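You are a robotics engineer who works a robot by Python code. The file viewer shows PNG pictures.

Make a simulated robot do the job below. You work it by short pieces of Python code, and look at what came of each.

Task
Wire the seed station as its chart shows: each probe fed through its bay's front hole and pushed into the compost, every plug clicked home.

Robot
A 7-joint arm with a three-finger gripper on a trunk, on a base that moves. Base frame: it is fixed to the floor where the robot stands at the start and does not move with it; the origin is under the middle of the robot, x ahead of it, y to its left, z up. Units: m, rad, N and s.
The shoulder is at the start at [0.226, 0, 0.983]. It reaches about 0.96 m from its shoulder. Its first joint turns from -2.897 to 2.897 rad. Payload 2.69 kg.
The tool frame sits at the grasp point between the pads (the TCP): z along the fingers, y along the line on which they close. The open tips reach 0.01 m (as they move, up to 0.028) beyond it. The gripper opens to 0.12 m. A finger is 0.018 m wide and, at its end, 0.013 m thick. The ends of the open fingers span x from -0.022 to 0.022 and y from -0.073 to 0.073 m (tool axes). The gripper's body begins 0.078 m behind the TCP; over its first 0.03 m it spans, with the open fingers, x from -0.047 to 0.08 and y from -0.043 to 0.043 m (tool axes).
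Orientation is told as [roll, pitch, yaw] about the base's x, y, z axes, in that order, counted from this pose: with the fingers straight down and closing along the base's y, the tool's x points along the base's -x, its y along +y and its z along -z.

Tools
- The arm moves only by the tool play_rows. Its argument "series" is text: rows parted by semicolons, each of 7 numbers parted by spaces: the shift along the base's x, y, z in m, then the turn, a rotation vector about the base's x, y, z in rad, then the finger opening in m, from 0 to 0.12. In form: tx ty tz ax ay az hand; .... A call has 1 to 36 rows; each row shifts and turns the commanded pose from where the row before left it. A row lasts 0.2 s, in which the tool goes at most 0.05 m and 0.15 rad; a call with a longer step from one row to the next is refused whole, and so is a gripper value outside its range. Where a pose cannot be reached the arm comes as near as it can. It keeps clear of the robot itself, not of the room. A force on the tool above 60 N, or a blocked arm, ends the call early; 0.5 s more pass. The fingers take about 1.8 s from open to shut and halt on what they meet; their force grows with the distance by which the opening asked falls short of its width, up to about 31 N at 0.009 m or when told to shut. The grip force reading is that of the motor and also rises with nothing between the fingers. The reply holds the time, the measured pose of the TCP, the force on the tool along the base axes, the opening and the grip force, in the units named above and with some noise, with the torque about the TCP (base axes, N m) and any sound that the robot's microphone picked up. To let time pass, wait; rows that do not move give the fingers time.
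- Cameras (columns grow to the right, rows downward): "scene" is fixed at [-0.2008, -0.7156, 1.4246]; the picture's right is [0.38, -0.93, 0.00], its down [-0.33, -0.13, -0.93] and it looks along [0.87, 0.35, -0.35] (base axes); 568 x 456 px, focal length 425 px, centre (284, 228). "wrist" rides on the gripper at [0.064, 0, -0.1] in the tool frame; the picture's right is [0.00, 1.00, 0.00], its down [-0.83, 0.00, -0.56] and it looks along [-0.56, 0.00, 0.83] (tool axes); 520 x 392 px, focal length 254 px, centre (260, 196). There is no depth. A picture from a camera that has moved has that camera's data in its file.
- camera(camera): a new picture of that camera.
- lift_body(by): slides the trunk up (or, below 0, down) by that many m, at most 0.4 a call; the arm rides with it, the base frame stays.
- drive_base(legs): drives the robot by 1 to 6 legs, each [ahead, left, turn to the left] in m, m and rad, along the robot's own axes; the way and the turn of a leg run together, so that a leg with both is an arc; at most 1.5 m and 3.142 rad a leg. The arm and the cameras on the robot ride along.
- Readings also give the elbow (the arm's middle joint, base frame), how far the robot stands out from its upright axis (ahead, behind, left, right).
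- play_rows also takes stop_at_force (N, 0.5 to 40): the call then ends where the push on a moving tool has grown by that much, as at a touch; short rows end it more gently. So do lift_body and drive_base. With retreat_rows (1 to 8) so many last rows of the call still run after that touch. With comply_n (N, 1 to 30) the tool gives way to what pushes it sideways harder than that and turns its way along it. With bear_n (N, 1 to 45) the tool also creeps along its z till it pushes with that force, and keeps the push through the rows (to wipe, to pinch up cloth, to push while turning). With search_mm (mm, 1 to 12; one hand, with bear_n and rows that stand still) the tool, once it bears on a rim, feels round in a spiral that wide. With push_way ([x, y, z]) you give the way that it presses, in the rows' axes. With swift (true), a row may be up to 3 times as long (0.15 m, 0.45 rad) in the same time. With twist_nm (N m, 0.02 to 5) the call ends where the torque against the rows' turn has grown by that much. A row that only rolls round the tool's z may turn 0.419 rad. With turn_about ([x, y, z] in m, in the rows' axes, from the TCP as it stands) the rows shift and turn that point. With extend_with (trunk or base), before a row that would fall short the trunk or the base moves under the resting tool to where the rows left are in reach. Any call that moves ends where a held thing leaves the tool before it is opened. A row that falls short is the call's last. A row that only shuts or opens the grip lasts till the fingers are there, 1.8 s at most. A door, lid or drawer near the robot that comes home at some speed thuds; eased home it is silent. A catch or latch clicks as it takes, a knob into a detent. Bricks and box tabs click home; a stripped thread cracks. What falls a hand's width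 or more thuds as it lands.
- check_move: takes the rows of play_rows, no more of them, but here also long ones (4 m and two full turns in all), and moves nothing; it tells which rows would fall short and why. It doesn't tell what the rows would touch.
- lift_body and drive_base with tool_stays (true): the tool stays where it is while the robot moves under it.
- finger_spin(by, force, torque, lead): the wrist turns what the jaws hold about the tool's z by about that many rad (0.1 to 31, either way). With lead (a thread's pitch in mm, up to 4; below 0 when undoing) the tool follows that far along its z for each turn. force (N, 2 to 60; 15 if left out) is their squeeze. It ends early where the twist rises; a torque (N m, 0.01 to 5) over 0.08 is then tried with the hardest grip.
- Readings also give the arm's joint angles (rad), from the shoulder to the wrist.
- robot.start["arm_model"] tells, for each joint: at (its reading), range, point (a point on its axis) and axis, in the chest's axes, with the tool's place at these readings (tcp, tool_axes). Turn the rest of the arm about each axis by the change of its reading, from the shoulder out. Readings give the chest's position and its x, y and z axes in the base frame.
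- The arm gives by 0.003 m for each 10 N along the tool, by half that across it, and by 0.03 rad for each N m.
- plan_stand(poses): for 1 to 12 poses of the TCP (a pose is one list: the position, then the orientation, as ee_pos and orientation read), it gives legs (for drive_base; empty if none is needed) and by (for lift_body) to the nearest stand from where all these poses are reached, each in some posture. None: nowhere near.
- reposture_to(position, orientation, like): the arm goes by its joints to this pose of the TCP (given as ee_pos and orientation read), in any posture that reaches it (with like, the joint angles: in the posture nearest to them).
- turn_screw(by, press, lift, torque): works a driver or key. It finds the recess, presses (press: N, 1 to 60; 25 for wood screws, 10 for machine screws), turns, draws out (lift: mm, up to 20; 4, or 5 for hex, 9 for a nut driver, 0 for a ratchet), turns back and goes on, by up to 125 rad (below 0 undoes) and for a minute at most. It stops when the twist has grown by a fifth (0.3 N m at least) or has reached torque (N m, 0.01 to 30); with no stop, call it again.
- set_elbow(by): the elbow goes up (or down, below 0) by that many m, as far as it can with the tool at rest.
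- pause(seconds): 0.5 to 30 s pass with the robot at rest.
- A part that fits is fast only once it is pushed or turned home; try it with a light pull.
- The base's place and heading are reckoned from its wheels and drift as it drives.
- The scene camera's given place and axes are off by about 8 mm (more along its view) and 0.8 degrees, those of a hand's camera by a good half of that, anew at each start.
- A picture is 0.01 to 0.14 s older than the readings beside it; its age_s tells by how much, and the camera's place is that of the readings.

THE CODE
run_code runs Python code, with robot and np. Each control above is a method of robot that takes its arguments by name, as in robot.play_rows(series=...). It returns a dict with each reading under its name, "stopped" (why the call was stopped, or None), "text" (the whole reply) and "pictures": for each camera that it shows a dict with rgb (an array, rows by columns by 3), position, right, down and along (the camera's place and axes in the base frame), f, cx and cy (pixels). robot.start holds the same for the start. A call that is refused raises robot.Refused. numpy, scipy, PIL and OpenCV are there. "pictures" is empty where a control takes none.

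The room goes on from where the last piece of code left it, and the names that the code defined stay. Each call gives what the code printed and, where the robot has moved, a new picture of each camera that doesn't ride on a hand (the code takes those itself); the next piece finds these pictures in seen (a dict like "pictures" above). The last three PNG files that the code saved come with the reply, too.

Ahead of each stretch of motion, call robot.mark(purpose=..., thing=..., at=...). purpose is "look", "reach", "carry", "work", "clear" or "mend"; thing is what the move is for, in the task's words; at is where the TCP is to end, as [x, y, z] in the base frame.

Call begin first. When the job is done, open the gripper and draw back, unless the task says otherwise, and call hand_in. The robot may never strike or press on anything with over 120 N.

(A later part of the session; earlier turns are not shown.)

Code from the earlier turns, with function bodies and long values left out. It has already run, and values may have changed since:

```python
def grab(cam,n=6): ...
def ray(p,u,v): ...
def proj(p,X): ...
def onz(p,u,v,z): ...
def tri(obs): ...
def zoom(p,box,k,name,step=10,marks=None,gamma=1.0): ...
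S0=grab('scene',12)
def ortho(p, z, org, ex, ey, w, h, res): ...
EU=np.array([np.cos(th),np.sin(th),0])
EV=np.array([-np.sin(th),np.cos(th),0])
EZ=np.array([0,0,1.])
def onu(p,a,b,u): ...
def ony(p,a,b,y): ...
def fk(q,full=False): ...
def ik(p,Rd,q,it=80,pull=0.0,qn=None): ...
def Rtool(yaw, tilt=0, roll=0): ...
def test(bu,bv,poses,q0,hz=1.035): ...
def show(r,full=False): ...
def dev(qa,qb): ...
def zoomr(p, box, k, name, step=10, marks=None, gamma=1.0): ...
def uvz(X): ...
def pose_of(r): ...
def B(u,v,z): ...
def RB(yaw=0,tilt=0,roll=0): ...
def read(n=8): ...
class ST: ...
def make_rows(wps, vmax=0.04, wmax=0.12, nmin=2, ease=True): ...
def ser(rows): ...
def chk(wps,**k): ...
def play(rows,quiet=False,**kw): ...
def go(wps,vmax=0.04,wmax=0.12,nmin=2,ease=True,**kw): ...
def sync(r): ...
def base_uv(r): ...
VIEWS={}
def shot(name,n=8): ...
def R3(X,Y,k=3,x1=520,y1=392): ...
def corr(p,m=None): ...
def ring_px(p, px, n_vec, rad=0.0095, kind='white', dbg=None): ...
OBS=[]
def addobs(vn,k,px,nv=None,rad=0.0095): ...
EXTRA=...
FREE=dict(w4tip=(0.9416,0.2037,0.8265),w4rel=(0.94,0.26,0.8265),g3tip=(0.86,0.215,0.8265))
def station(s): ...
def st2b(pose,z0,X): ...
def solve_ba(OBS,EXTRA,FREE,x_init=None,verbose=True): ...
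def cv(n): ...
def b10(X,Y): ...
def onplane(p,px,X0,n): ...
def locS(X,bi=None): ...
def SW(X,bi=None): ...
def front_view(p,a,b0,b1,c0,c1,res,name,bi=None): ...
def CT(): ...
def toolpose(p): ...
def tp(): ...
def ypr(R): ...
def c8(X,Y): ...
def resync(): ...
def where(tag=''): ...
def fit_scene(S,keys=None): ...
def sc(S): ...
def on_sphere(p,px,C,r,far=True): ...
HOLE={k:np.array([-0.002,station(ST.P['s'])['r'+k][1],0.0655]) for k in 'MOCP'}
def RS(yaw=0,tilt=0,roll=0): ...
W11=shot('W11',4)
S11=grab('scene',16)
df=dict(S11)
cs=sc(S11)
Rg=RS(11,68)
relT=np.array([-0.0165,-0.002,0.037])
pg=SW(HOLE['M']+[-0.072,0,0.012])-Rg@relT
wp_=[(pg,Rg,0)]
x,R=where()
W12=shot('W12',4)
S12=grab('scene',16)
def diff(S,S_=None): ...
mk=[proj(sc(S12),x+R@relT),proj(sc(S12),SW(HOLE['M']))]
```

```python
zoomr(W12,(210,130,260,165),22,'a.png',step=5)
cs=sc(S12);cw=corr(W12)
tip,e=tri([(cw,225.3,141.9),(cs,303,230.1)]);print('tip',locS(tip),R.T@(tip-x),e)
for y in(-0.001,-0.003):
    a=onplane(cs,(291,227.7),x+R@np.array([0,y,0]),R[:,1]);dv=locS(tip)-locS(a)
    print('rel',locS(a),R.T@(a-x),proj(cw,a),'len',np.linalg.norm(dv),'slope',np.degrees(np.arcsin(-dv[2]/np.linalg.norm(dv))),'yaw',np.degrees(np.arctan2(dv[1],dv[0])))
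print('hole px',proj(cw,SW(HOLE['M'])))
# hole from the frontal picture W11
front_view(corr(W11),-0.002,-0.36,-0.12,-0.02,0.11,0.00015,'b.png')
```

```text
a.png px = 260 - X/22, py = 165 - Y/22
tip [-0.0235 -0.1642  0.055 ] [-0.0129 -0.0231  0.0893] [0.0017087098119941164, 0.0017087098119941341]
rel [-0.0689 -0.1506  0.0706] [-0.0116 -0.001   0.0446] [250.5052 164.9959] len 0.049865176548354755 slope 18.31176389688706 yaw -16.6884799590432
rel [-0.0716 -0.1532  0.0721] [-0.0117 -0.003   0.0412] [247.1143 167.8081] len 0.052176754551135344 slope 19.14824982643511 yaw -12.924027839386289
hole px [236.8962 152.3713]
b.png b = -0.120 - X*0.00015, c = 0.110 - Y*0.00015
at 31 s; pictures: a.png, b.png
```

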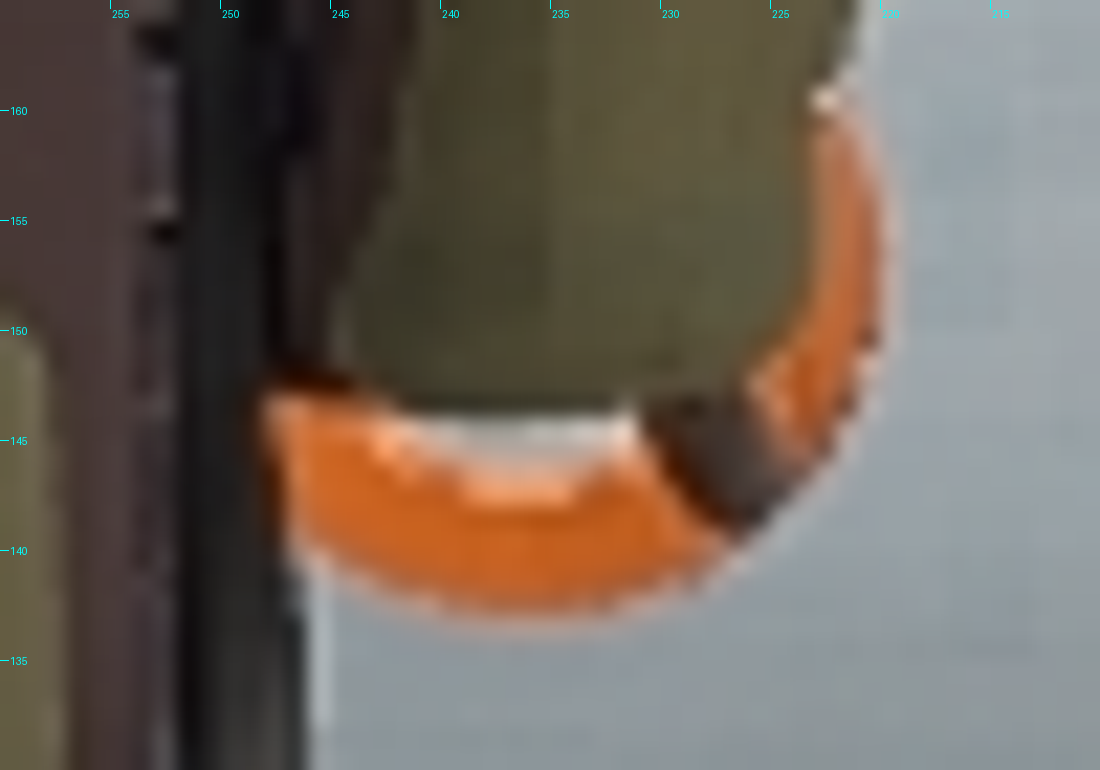

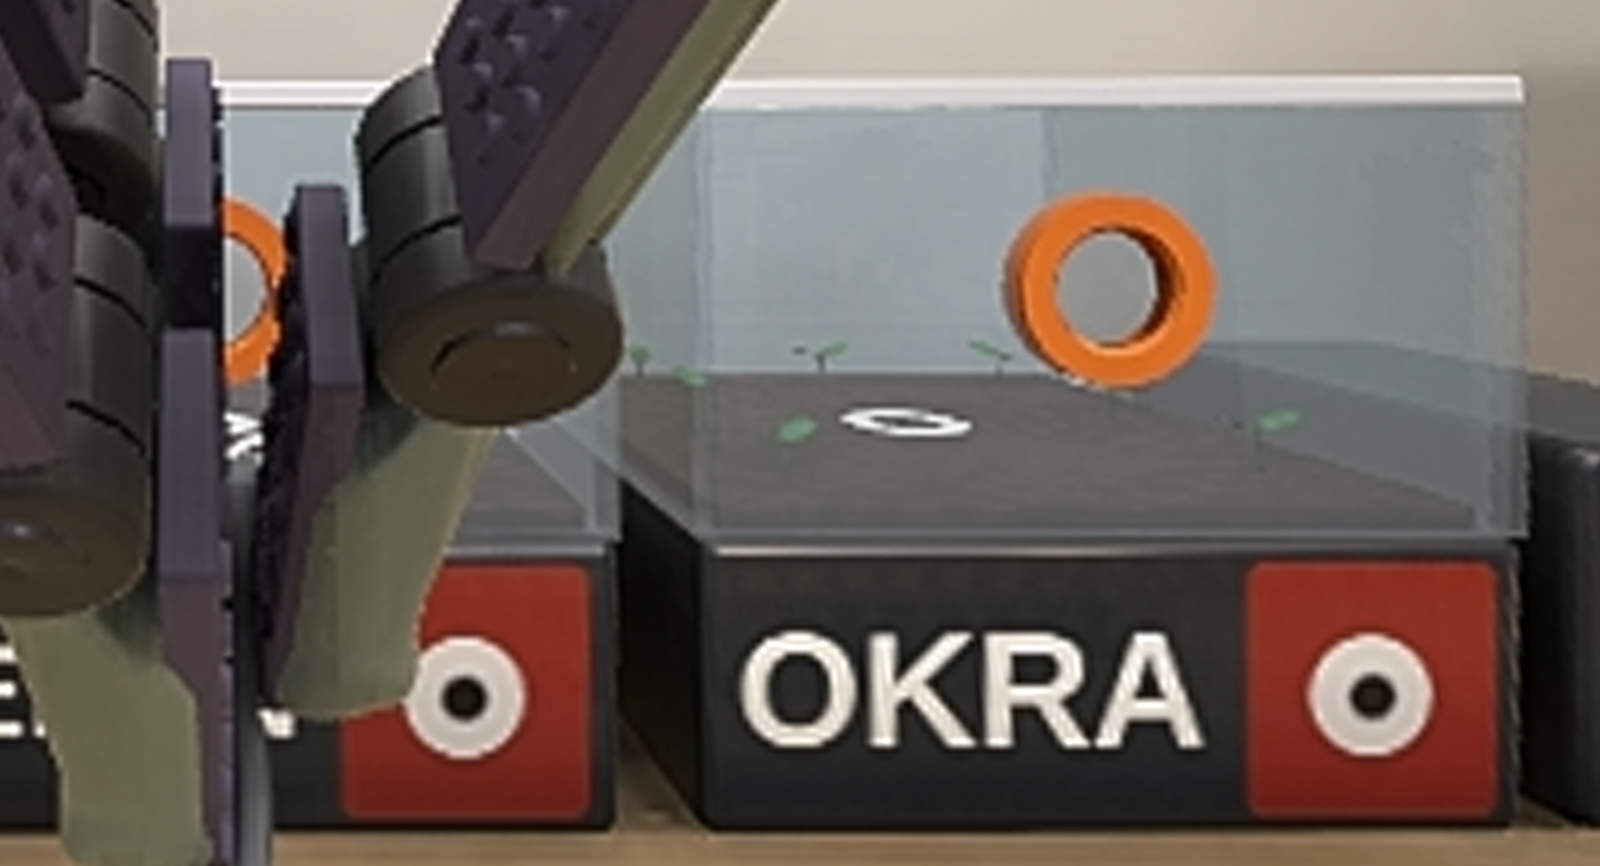

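```python
def auto_obs(vn,verbose=True,rough=0.004):
    p=corr(VIEWS[vn]);F=station(ST.P['s']);bi=VIEWS[vn]['base'];out=[]
    if bi not in ST.P['bp']: ST.P['bp'][bi]=ST.P['bp'][max(ST.P['bp'])].copy()
    for k,X in F.items():
        Xw=SW(X,bi)
        if (Xw-p['position'])@p['along']<0.05: continue
        px=proj(p,Xw)
        if not(10<px[0]<510 and 10<px[1]<325): continue
        nv=EZ if k[0]=='r' else EU
        vd=(Xw-p['position']);vd/=np.linalg.norm(vd)
        if abs(vd@nv)<0.33: continue
        o=ring_px(p,(Xw,px),nv,0.011 if k[0]=='r' else 0.0095)
        if o is None: continue
        rn=0.0108 if k[0]=='r' else (0.0098 if k in('pw','v12') else 0.0089)
        dist=np.linalg.norm(o[0]-px)*((Xw-p['position'])@p['along'])/254
        if abs(o[1]/rn-1)<0.07 and abs(o[2]-1)<0.07 and dist<rough: out.append((vn,k,o[0],0.25))
        elif verbose and abs(o[1]/rn-1)<0.15: print('  rej',k,round(o[1],4),round(o[2],2),round(dist,4))
    if verbose: print(vn,[(o[1],(o[2]-proj(p,SW(F[o[1]],bi))).round(1).tolist()) for o in out])
    return out
OBS+=auto_obs('W11',rough=0.008);OBS+=auto_obs('W12',rough=0.008)
P=solve_ba(OBS,EXTRA,FREE)
```

```text
W11 [('h4', [-0.6, 2.2]), ('p4', [-0.6, 1.7]), ('h3', [-1.1, 2.1]), ('p3', [-1.2, 1.5]), ('h2', [-1.7, 2.0]), ('pw', [0.0, 2.3]), ('sM', [1.4, 2.8]), ('sO', [2.7, 3.1])]
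W12 [('h4', [-2.7, 3.2]), ('p4', [-2.4, 2.2]), ('h3', [-3.2, 2.9]), ('p3', [-3.0, 2.1]), ('h2', [-3.7, 2.8]), ('p2', [-3.5, 1.9]), ('h1', [-4.2, 2.6]), ('p1', [-3.9, 1.7]), ('pw', [-2.0, 3.5]), ('sM', [0.7, 4.7])]
cost 26.09105115289806 144
m [ 0.0052  0.0017 -0.0013 -0.0104 -0.001   0.0025] 
   sd [0.0003 0.0005 0.0006 0.0013 0.002  0.0009]
s [ 0.042   0.046  -0.0491 -0.1911 -0.3292  0.1934  0.3315  0.0001  0.0021 -0.     -0.3882  0.0002  0.0662  0.0392  0.0303] 
   sd [0.0001 0.0001 0.0002 0.0005 0.0008 0.0012 0.0014 0.0004 0.0003 0.0006 0.001  0.0006 0.0007 0.0004 0.0006]
z0 0.8326185039085152 
   sd 0.0005894535220419404
f [ 0.0087  0.0086  0.0072 -0.0387  0.0601  0.062   0.0129] 
   sd [0.0002 0.0002 0.001  0.0008 0.0004 0.0004 0.0002]
bp {0: array([1.1357, 0.349 , 0.0013]), 1: array([1.1338, 0.3419, 0.0015]), 2: array([1.1352, 0.3441, 0.0028])} 
   sd {0: array([0.0013, 0.0011, 0.0032]), 1: array([0.0006, 0.0006, 0.0021]), 2: array([0.0004, 0.0004, 0.0019])}
fr {'w4tip': array([0.9471, 0.1998, 0.8168]), 'w4rel': array([0.9459, 0.2596, 0.8176]), 'g3tip': array([0.9091, 0.2116, 0.8167])} 
   sd {'w4tip': array([0.0006, 0.0015, 0.0024]), 'w4rel': array([0.0005, 0.0009, 0.0023]), 'g3tip': array([0.0006, 0.0015, 0.0026])}
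[('s', 1, array([0.17, 0.63])), ('s', 1, array([-0.82,  1.27])), ('s', -1, array([0.75, 0.43])), ('r', 1, array([ 0.49, -0.62])), ('f', -1, array([ 0.06, -0.76])), ('r', -1, array([-0.67, -0.39])), ('f', -1, array([-0.63, -0.88]))]
at 31 s; pictures: none, as the robot has not moved
```

```python
ST.mount=P['m'].copy();ST.P=P;ST.sm=fit_scene(S0)
front_view(cv('W11'),-0.001,-0.36,-0.12,-0.02,0.11,0.00015,'a.png')
front_view(cv('W12'),-0.001,-0.22,-0.08,-0.02,0.11,0.00015,'b.png')
x,R=toolpose(W12)
cs=sc(S12);cw=cv('W12')
tip,e=tri([(cw,224.8,141.3),(cs,303.2,230.1)]);print('tip',locS(tip),R.T@(tip-x),e)
for y in(-0.001,-0.003,-0.005):
    a=onplane(cs,(291,227.7),x+R@np.array([0,y,0]),R[:,1]);dv=locS(tip)-locS(a)
    print('rel',locS(a),R.T@(a-x),proj(cw,a),'len',np.linalg.norm(dv),'slope',np.degrees(np.arcsin(-dv[2]/np.linalg.norm(dv))),'yaw',np.degrees(np.arctan2(dv[1],dv[0])))
t=CT()
for n,a,xx in [('rear tip',(606,1108),.0216),('single tip',(978,915),.0087)]: print(n,onplane(t,c8(*a),np.array([xx,0,0]),np.array([1.,0,0])))
zoomr(W12,(0,0,520,392),3,'c.png',step=20)
```

```text
scene mount [ 0.0036  0.0011  0.0007 -0.007   0.0047 -0.0081] rms px 0.07921953096740099
a.png b = -0.120 - X*0.00015, c = 0.110 - Y*0.00015
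b.png b = -0.080 - X*0.00015, c = 0.110 - Y*0.00015
tip [-0.0217 -0.1636  0.053 ] [-0.015  -0.0225  0.0903] [0.00039194823653721124, 0.0003919482365373383]
rel [-0.0697 -0.1511  0.0708] [-0.0147 -0.001   0.0422] [249.5871 169.2864] len 0.05268587256878309 slope 19.809545695756327 yaw -14.543577732155123
rel [-0.0724 -0.1537  0.0722] [-0.0148 -0.003   0.0388] [246.2422 172.1353] len 0.05510743641317999 slope 20.493720930793934 yaw -11.0288631300546
rel [-0.0751 -0.1563  0.0737] [-0.015  -0.005   0.0353] [242.7804 175.0838] len 0.057703245747243205 slope 21.056160125147198 yaw -7.793948729094714
rear tip [0.0216 0.0124 0.0257]
single tip [ 0.0087 -0.0121  0.0255]
c.png px = 520 - X/3, py = 392 - Y/3
at 31 s; pictures: a.png, b.png, c.png
```

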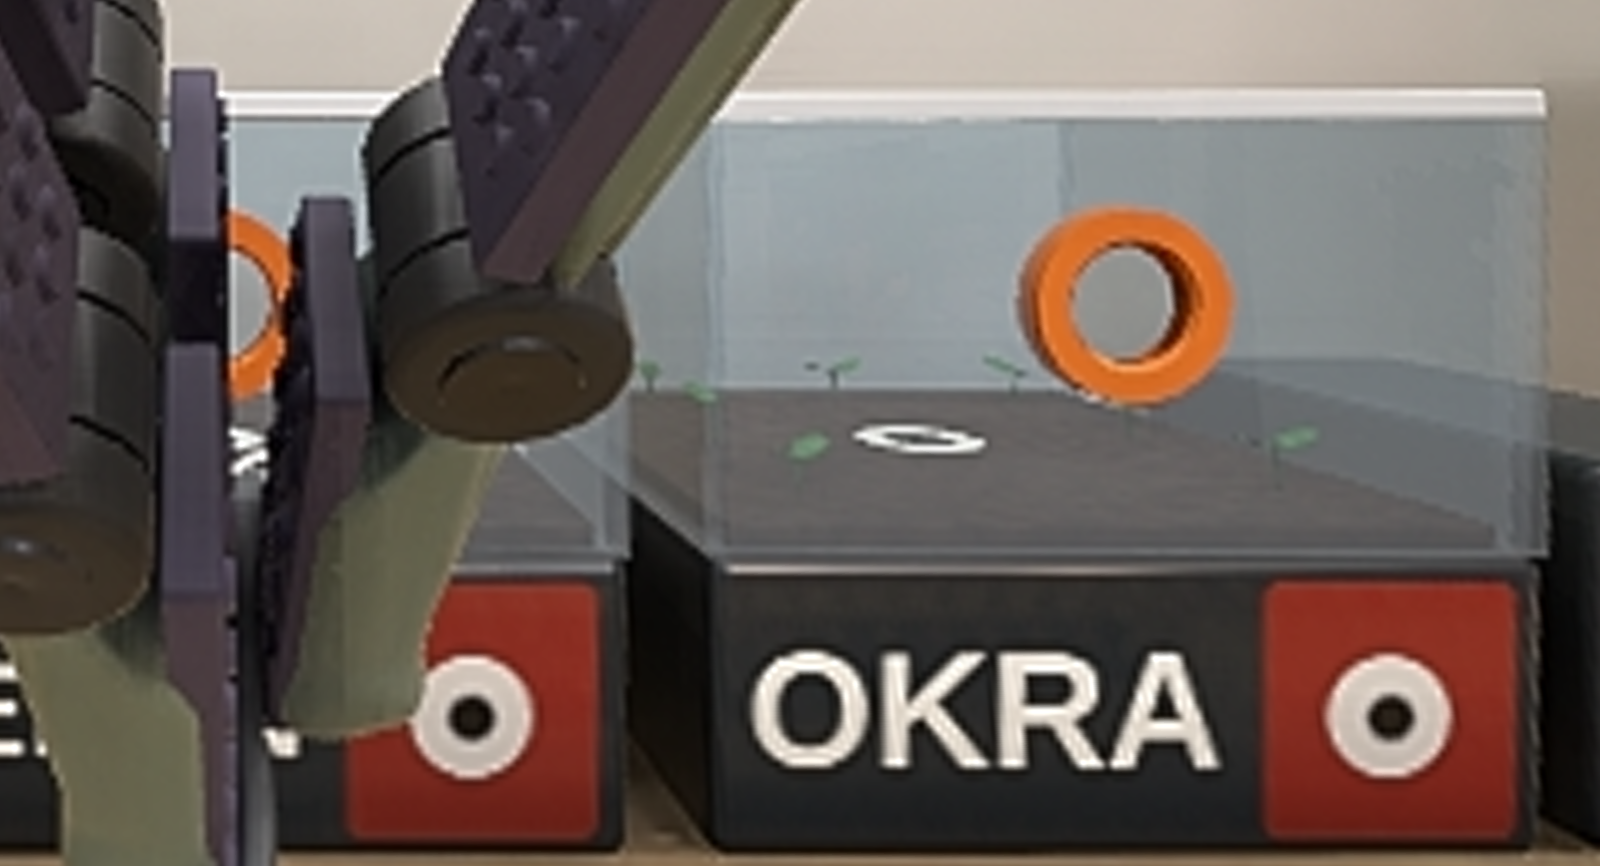

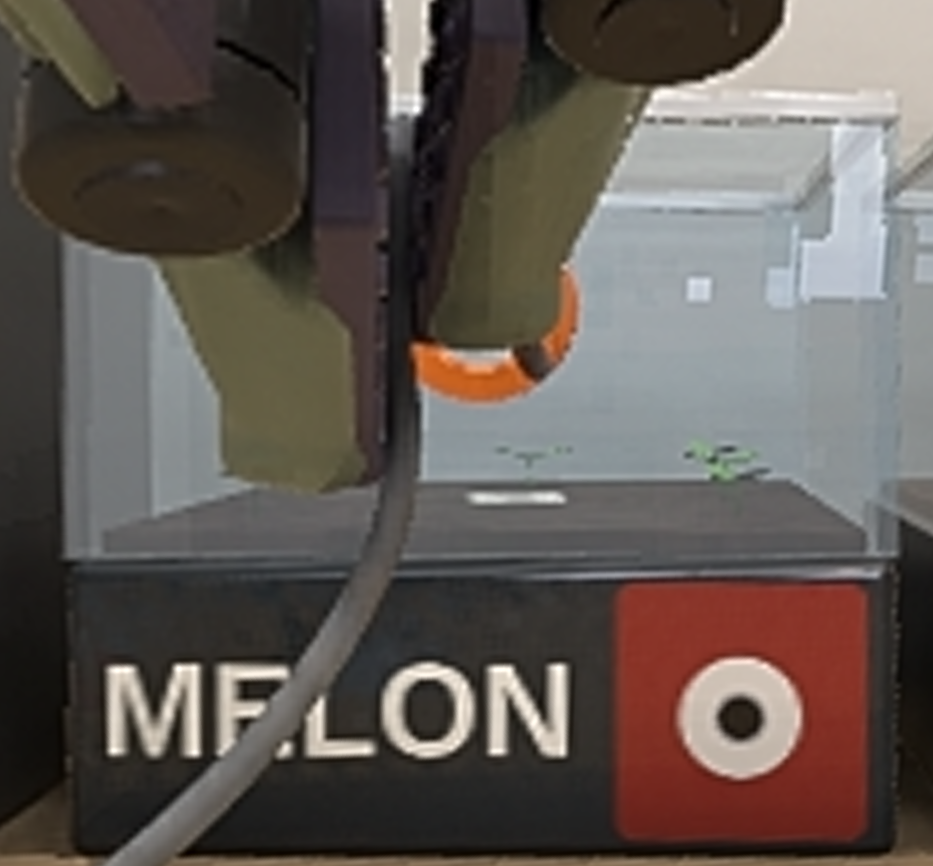

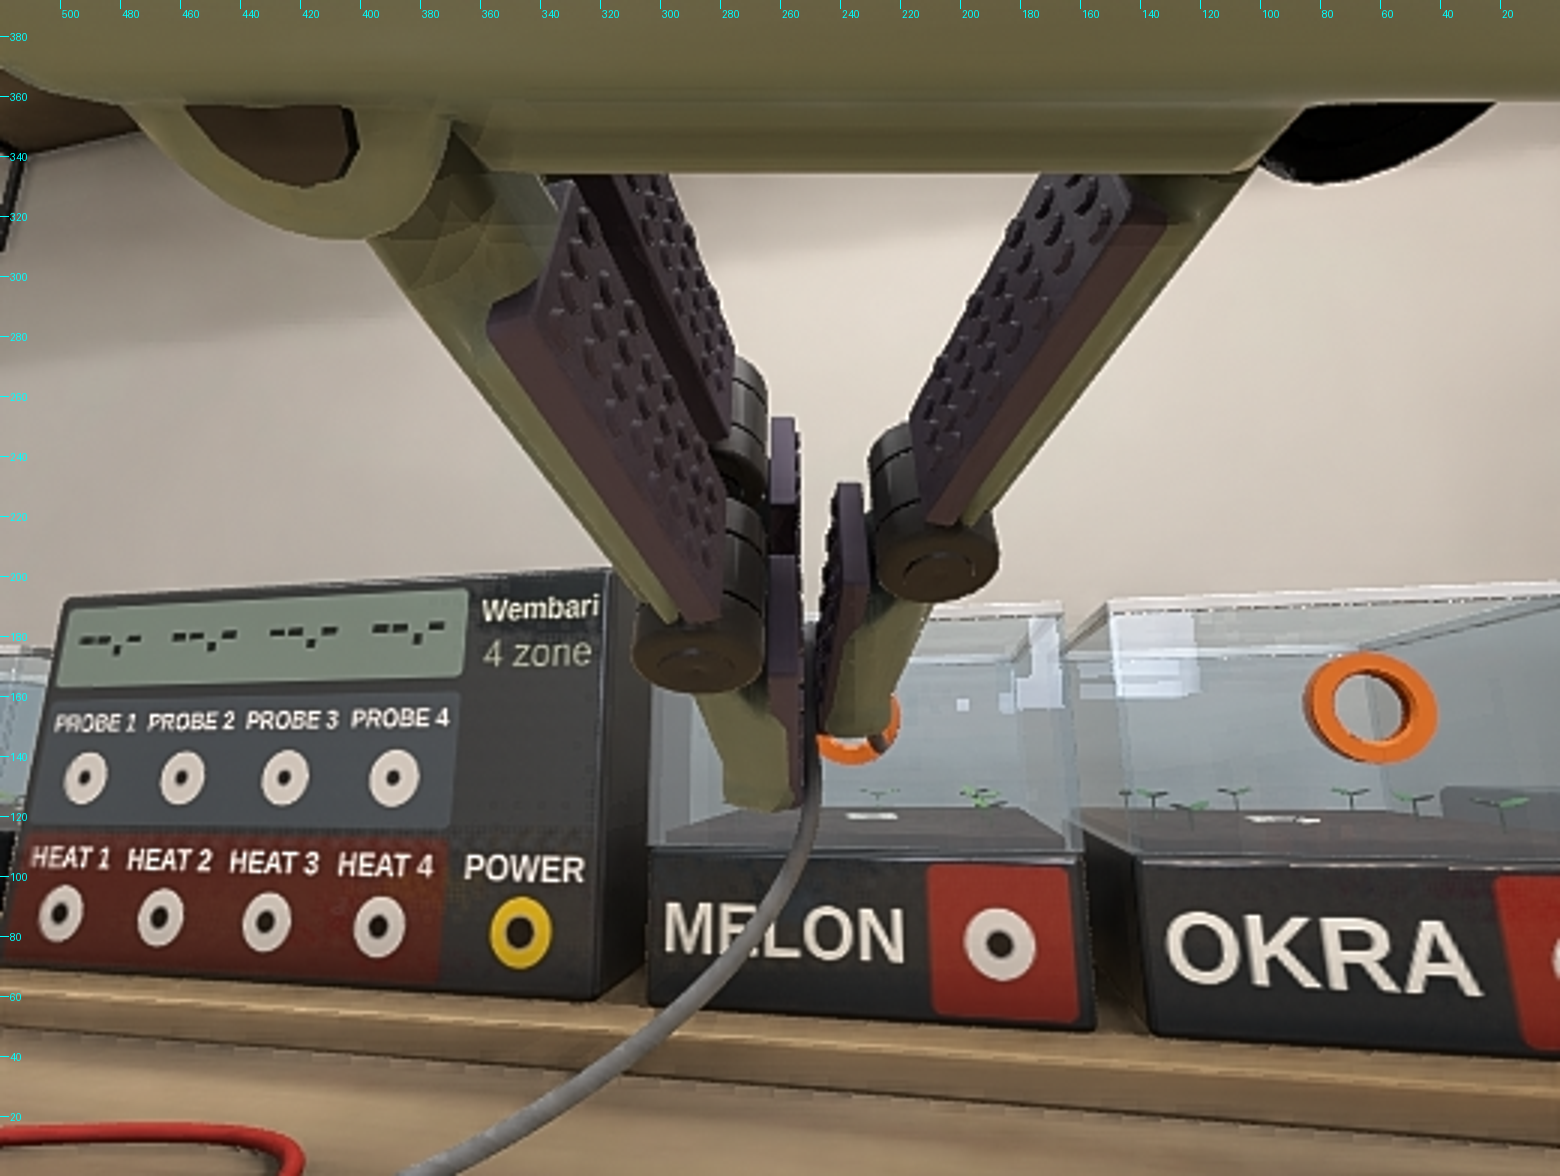

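```python
HOLE={k:np.array([-0.001,station(ST.P['s'])['r'+k][1],0.0643]) for k in 'MOCP'}
resync()
x,R=tp();relT=R.T@(SW((-0.0735,-0.155,0.073))-x);print(relT)
Rg=RS(19,68)
def at_rel(o,k='M'): return (SW(HOLE[k]+o)-Rg@relT,Rg,0)
wp_=[at_rel([-0.061,0.002,0.0228]),at_rel([-0.038,0.0013,0.0143])];chk(wp_)
robot.mark(purpose='carry',thing='MELON probe, through the front hole',at=at_rel([0.008,0,0])[0].tolist())
r=go(wp_,vmax=0.007,wmax=0.05)
x,R=where()
W13=shot('W13',4);zoomr(W13,(190,110,290,200),10,'a.png')
S13=grab('scene',16)
mk=[proj(sc(S13),x+R@relT),proj(sc(S13),SW(HOLE['M']))]
zoom(S13,(282,210,318,240),30,'b.png',step=5,marks=mk);zoom(diff(S13),(282,210,318,240),30,'c.png',step=5)
```

```text
[-0.015  -0.0041  0.0372]
every row is in reach
t 33.5 pos [1.0453, -0.243, 0.9118] ori [0.022, -1.186, -0.089] F [1.0, -0.1, -0.5] w 0.0019 gf 31.2 stop None
    ["joints allow a turn about the tool's z of: [5.236, -2.443]"]
   uvz [1.0572 0.1847 0.9118] err mm [-0.2  0.7  0.6] deg 0.48 q [-0.829, 1.571, 1.681, 2.351, -0.339, -1.806, -1.745] elb [0.8  0.47 1.03]
 true uvz [1.058  0.1843 0.9102] ypr [18.77 67.95  0.54] vs cmd mm [ 0.6  0.2 -1.1]
a.png px = 290 - X/10, py = 200 - Y/10
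at 34 s; pictures: scene, a.png, b.png, c.png
```

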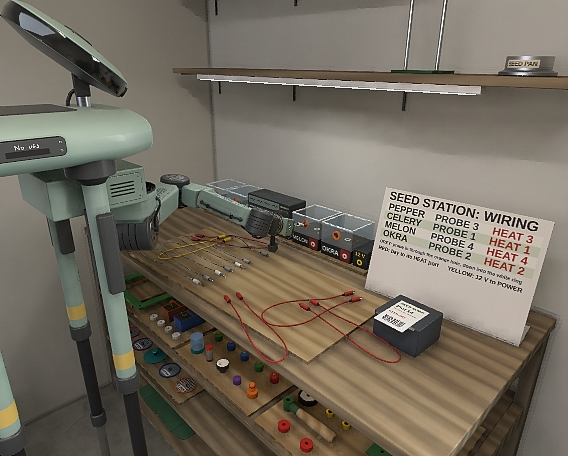

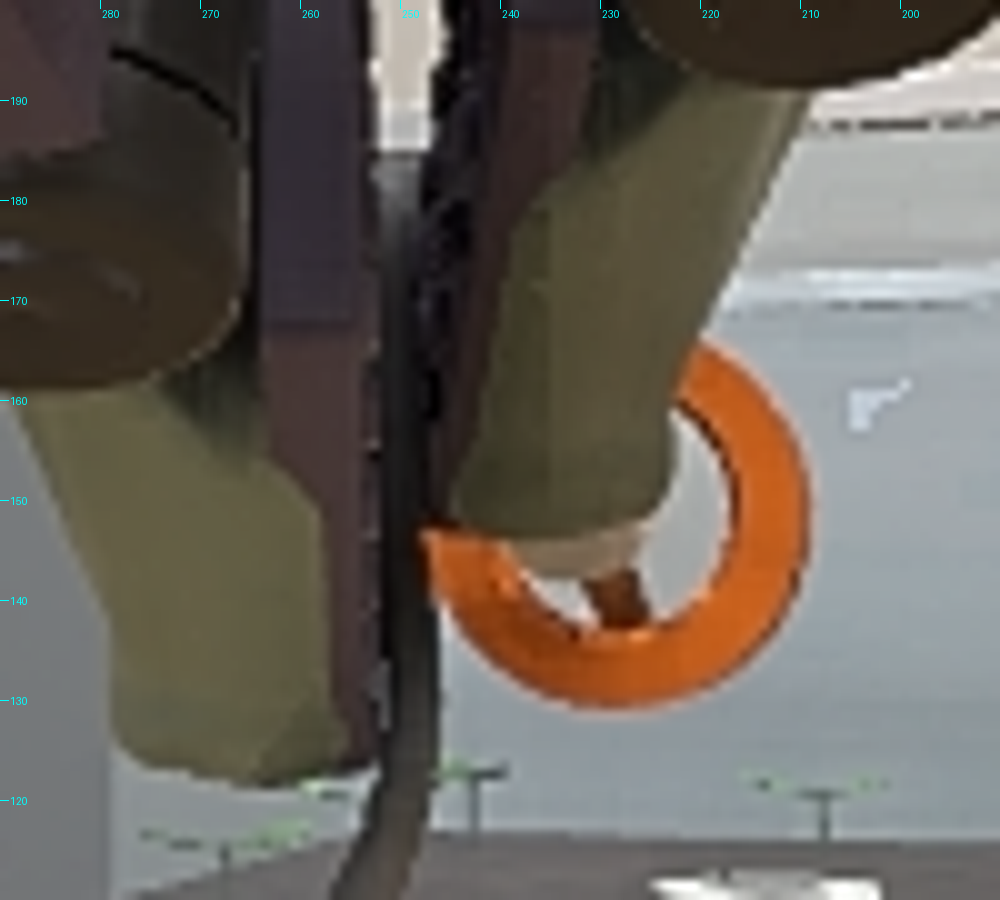

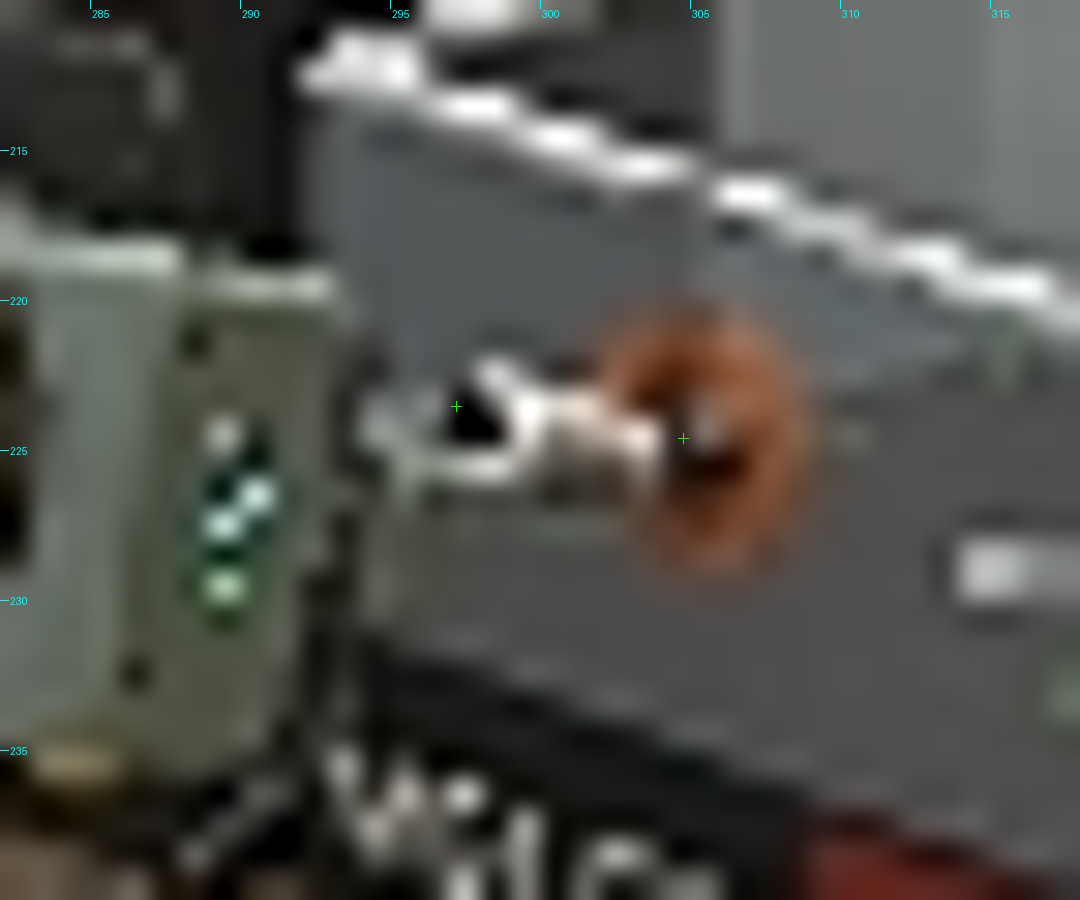

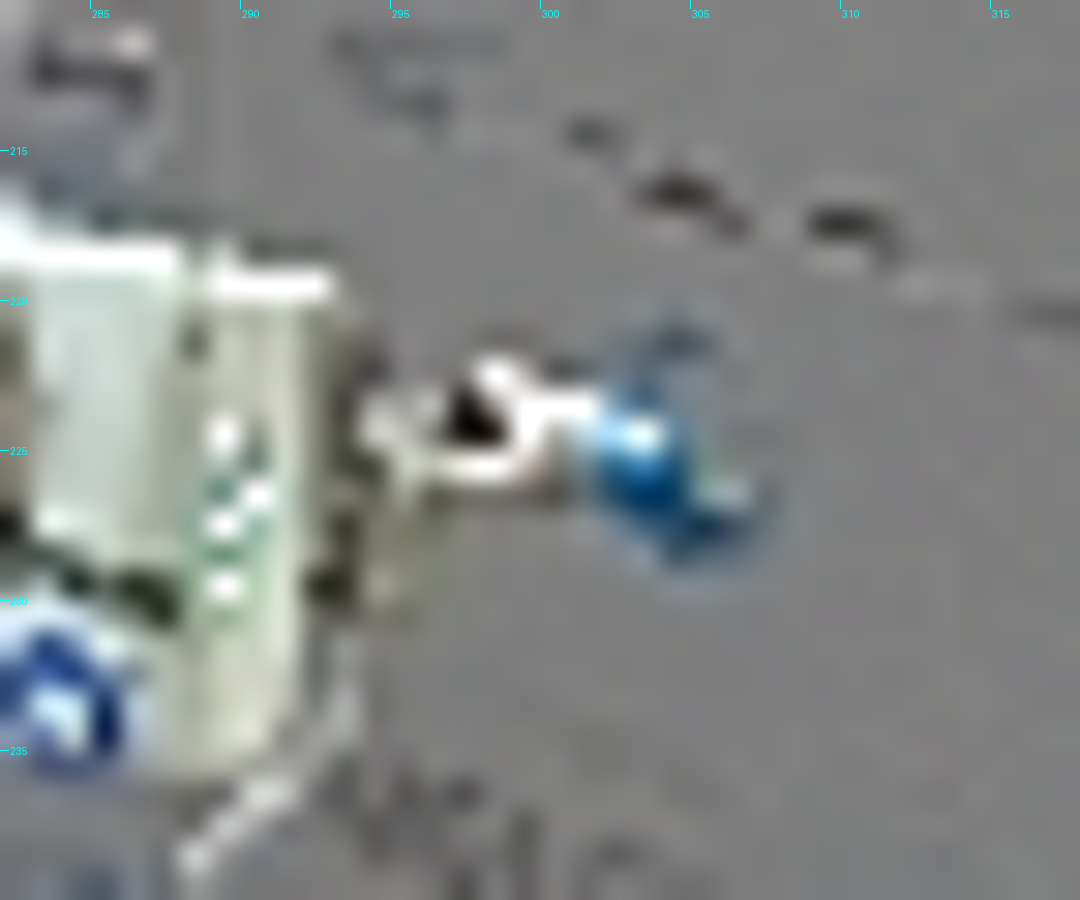

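```python
wp_=[at_rel([-0.037,-0.0015,0.0148]),at_rel([-0.025,-0.002,0.0105]),at_rel([-0.012,-0.002,0.0035])]
r=go(wp_,vmax=0.004,stop_at_force=3)
x,R=where()
W14=shot('W14',4);zoomr(W14,(170,100,300,200),8,'a.png')
S14=grab('scene',12)
mk=[proj(sc(S14),x+R@relT),proj(sc(S14),SW(HOLE['M']))]
zoom(S14,(286,210,322,240),30,'b.png',step=5,marks=mk)
```

```text
t 36.0 pos [1.0675, -0.2554, 0.901] ori [0.022, -1.187, -0.087] F [-0.9, 0.8, 1.2] w 0.0019 gf 30.9 stop None
    ["joints allow a turn about the tool's z of: [5.236, -2.443]"]
   uvz [1.0824 0.182  0.901 ] err mm [-0.9  1.2  0.6] deg 0.47 q [-0.803, 1.567, 1.7, 2.269, -0.325, -1.749, -1.742] elb [0.8  0.46 1.02]
 true uvz [1.0827 0.181  0.8995] ypr [18.82 68.03  0.48] vs cmd mm [-0.7  0.2 -0.9]
a.png px = 300 - X/8, py = 200 - Y/8
at 36 s; pictures: scene, a.png, b.png
```

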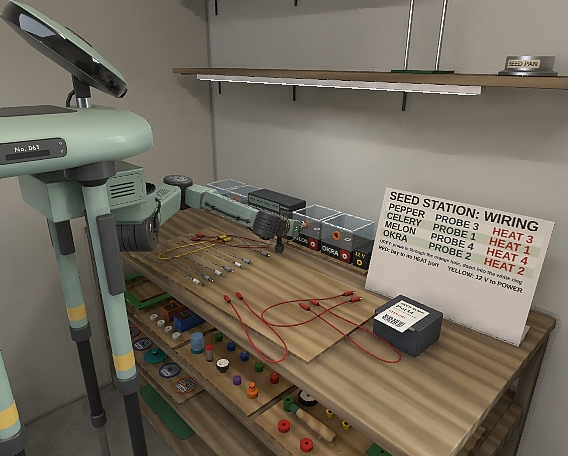

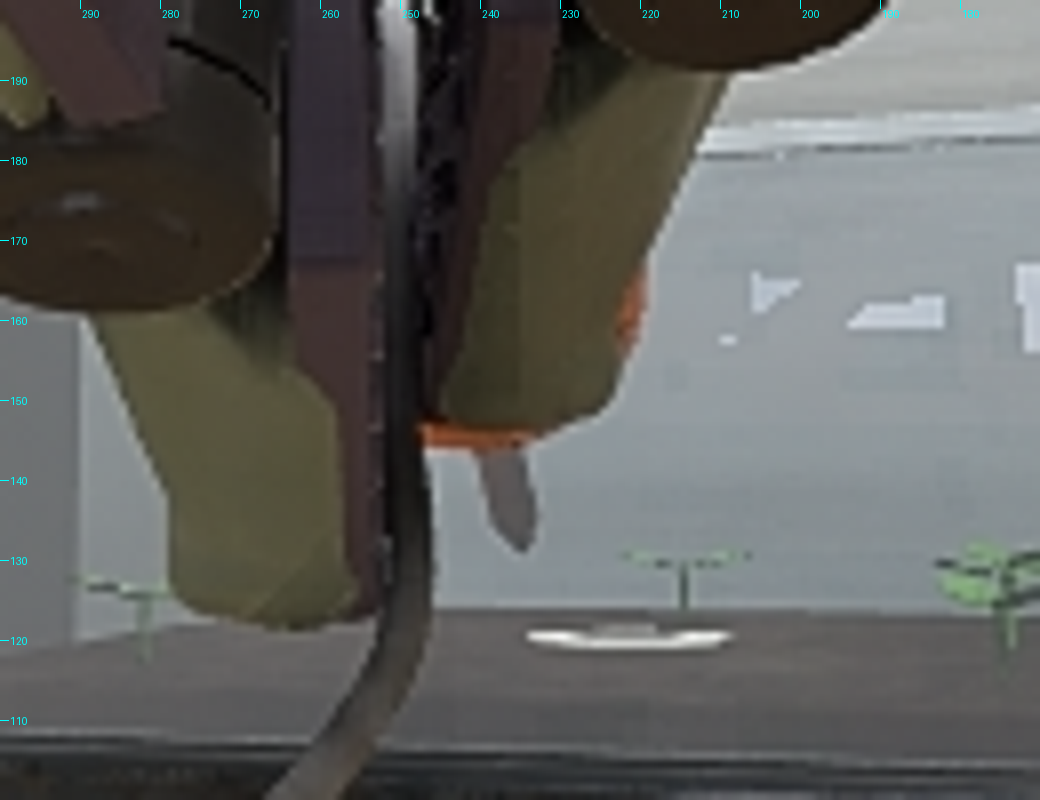

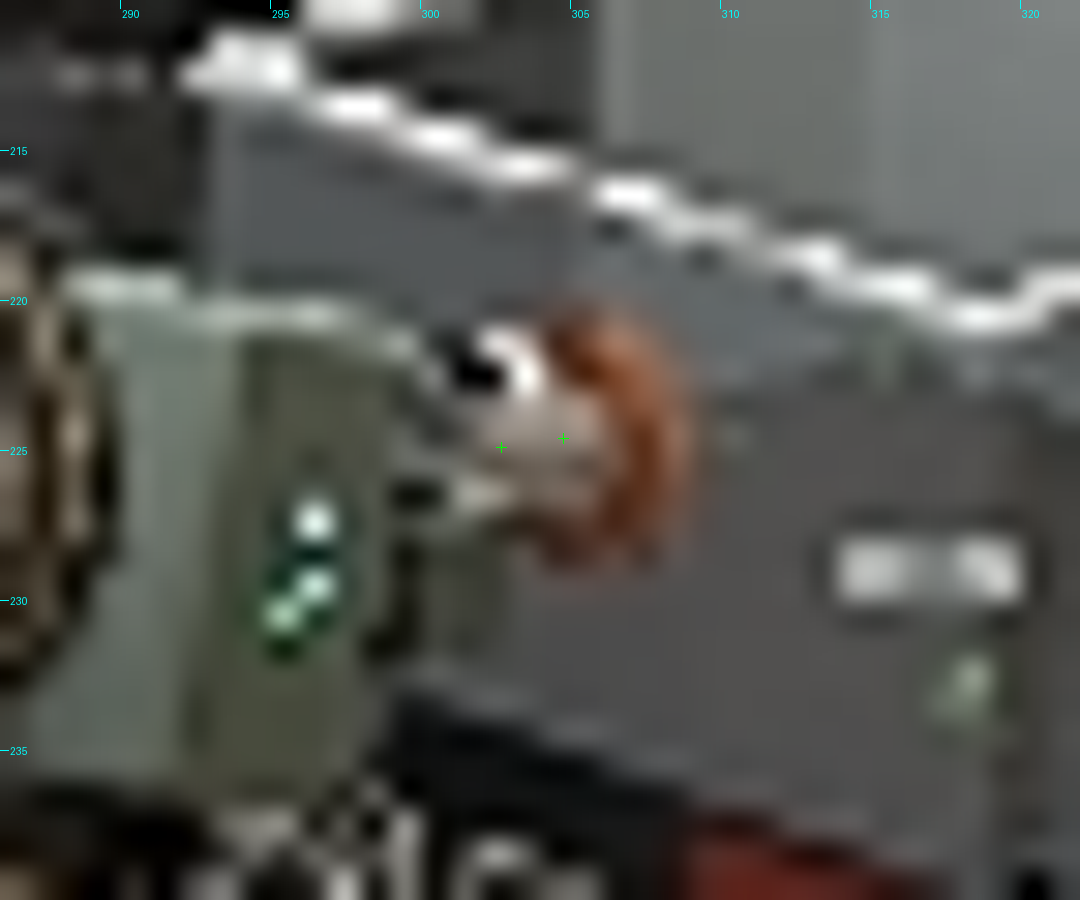

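```python
cs=sc(S14);cw=corr(W14)
for b in(-0.152,-0.155):
    a=onplane(cs,(300.9,222.0),SW((0,b,0)),EV);tip=on_sphere(cw,(235,131),a,0.06);dv=locS(tip)-locS(a)
    print('rel',locS(a),R.T@(a-x),proj(cw,a),'tip',locS(tip),'slope',np.degrees(np.arcsin(-dv[2]/0.06)),'yaw',np.degrees(np.arctan2(dv[1],dv[0])))
print('clamp',locS(x+R@np.array([-0.009,0,0.0225])),'corner',locS(x+R@np.array([-0.0216,0.0015,0.0245])),locS(x+R@np.array([-0.009,-0.0145,0.0245])),locS(x+R@np.array([0.0216,0,0.0245])),'cam',locS(x+R@np.array([0.08,0,-0.085])))
zoomr(W14,(210,150,290,240),11,'a.png',gamma=.7)
```

```text
rel [-0.0216 -0.1519  0.0793] [-0.0239  0.0001  0.0262] [251.9165 195.266 ] tip [ 0.0236 -0.1505  0.0398] slope 41.13282928312789 yaw 1.8421157211351253
rel [-0.0248 -0.1549  0.0809] [-0.0239 -0.0016  0.0218] [248.7914 199.4427] tip [ 0.0189 -0.1516  0.04  ] slope 43.04299385991921 yaw 4.311884662739412
clamp [-0.0301 -0.155   0.0668] corner [-0.0243 -0.1515  0.0778] [-0.0236 -0.1681  0.066 ] [-0.0392 -0.1581  0.0377] cam [-0.1558 -0.1984  0.0245]
a.png px = 290 - X/11, py = 240 - Y/11
at 36 s; pictures: a.png
```

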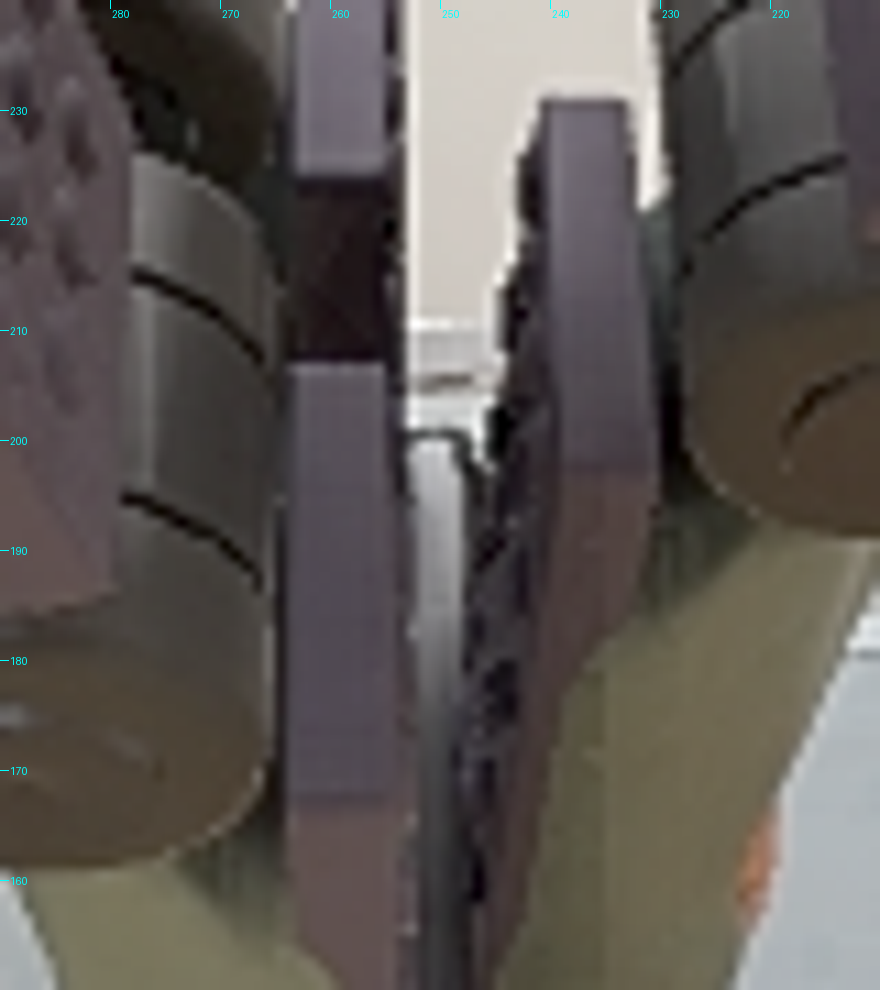

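```python
robot.mark(purpose='mend',thing='MELON probe caught on the edge of the hole',at=at_rel([-0.037,-0.0015,0.0195])[0].tolist())
r=go([at_rel([-0.036,-0.0015,0.0195])],vmax=0.008)
x,R=where()
W15=shot('W15',4);zoomr(W15,(190,110,290,210),10,'a.png')
S15=grab('scene',12)
mk=[proj(sc(S15),x+R@relT),proj(sc(S15),SW(HOLE['M']))]
zoom(S15,(282,210,318,240),30,'b.png',step=5,marks=mk)
```

```text
t 37.5 pos [1.0456, -0.2457, 0.9156] ori [0.022, -1.186, -0.087] F [-0.2, 0.9, 0.2] w 0.0019 gf 30.5 stop None
    ["joints allow a turn about the tool's z of: [5.236, -2.443]"]
   uvz [1.0585 0.1824 0.9156] err mm [-0.9  1.1 -0.8] deg 0.48 q [-0.822, 1.583, 1.665, 2.347, -0.36, -1.806, -1.745] elb [0.8  0.47 1.03]
 true uvz [1.0579 0.182  0.915 ] ypr [18.84 67.96  0.35] vs cmd mm [-1.4  0.7 -1.4]
a.png px = 290 - X/10, py = 210 - Y/10
at 38 s; pictures: scene, a.png, b.png
```

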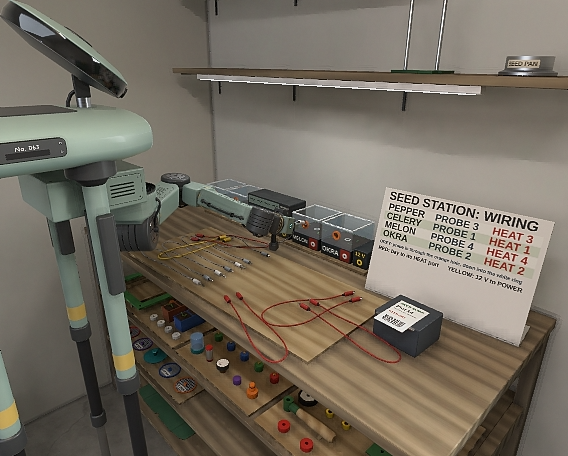

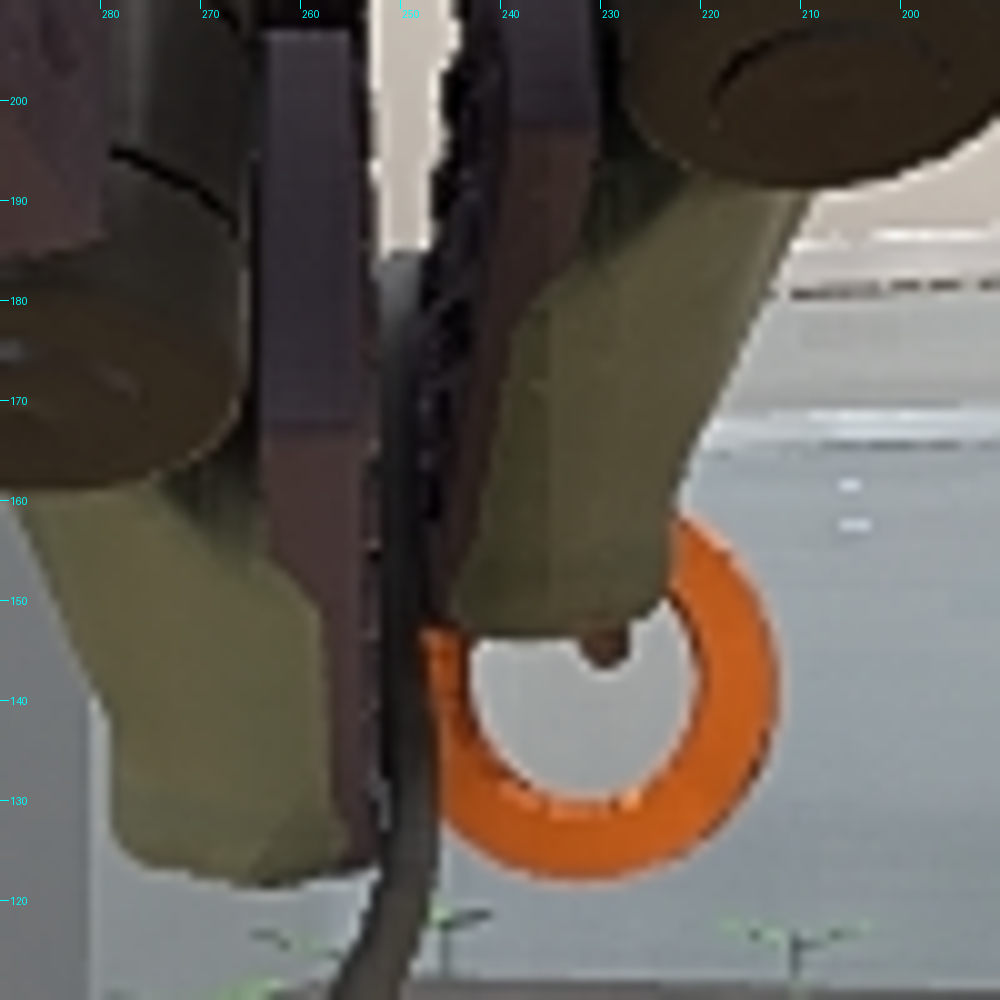

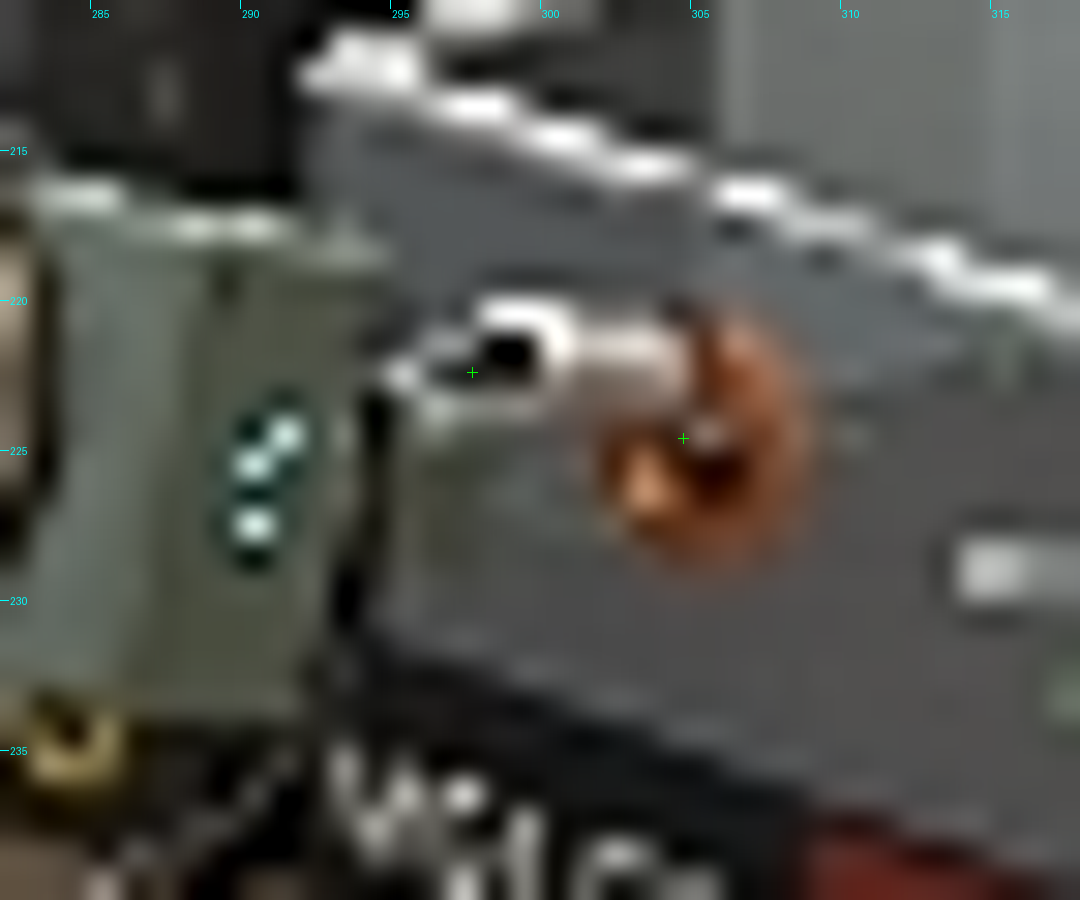

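```python
r=go([at_rel([-0.0365,-0.0025,0.0125])],vmax=0.004)
x,R=where()
W16=shot('W16',4);zoomr(W16,(190,110,290,210),10,'a.png')
S16=grab('scene',12)
mk=[proj(sc(S16),x+R@relT),proj(sc(S16),SW(HOLE['M']))]
zoom(S16,(282,210,318,240),30,'b.png',step=5,marks=mk)
```

```text
t 38.2 pos [1.0453, -0.2463, 0.909] ori [0.023, -1.188, -0.09] F [0.1, 0.2, -1.1] w 0.0019 gf 31.0 stop None
    ["joints allow a turn about the tool's z of: [5.236, -2.443]"]
   uvz [1.0584 0.1817 0.909 ] err mm [-0.4  1.4 -0.4] deg 0.51 q [-0.813, 1.574, 1.682, 2.342, -0.342, -1.81, -1.752] elb [0.8  0.46 1.03]
 true uvz [1.0595 0.1806 0.9082] ypr [18.61 68.    0.53] vs cmd mm [ 0.6  0.4 -1.3]
a.png px = 290 - X/10, py = 210 - Y/10
at 39 s; pictures: scene, a.png, b.png
```

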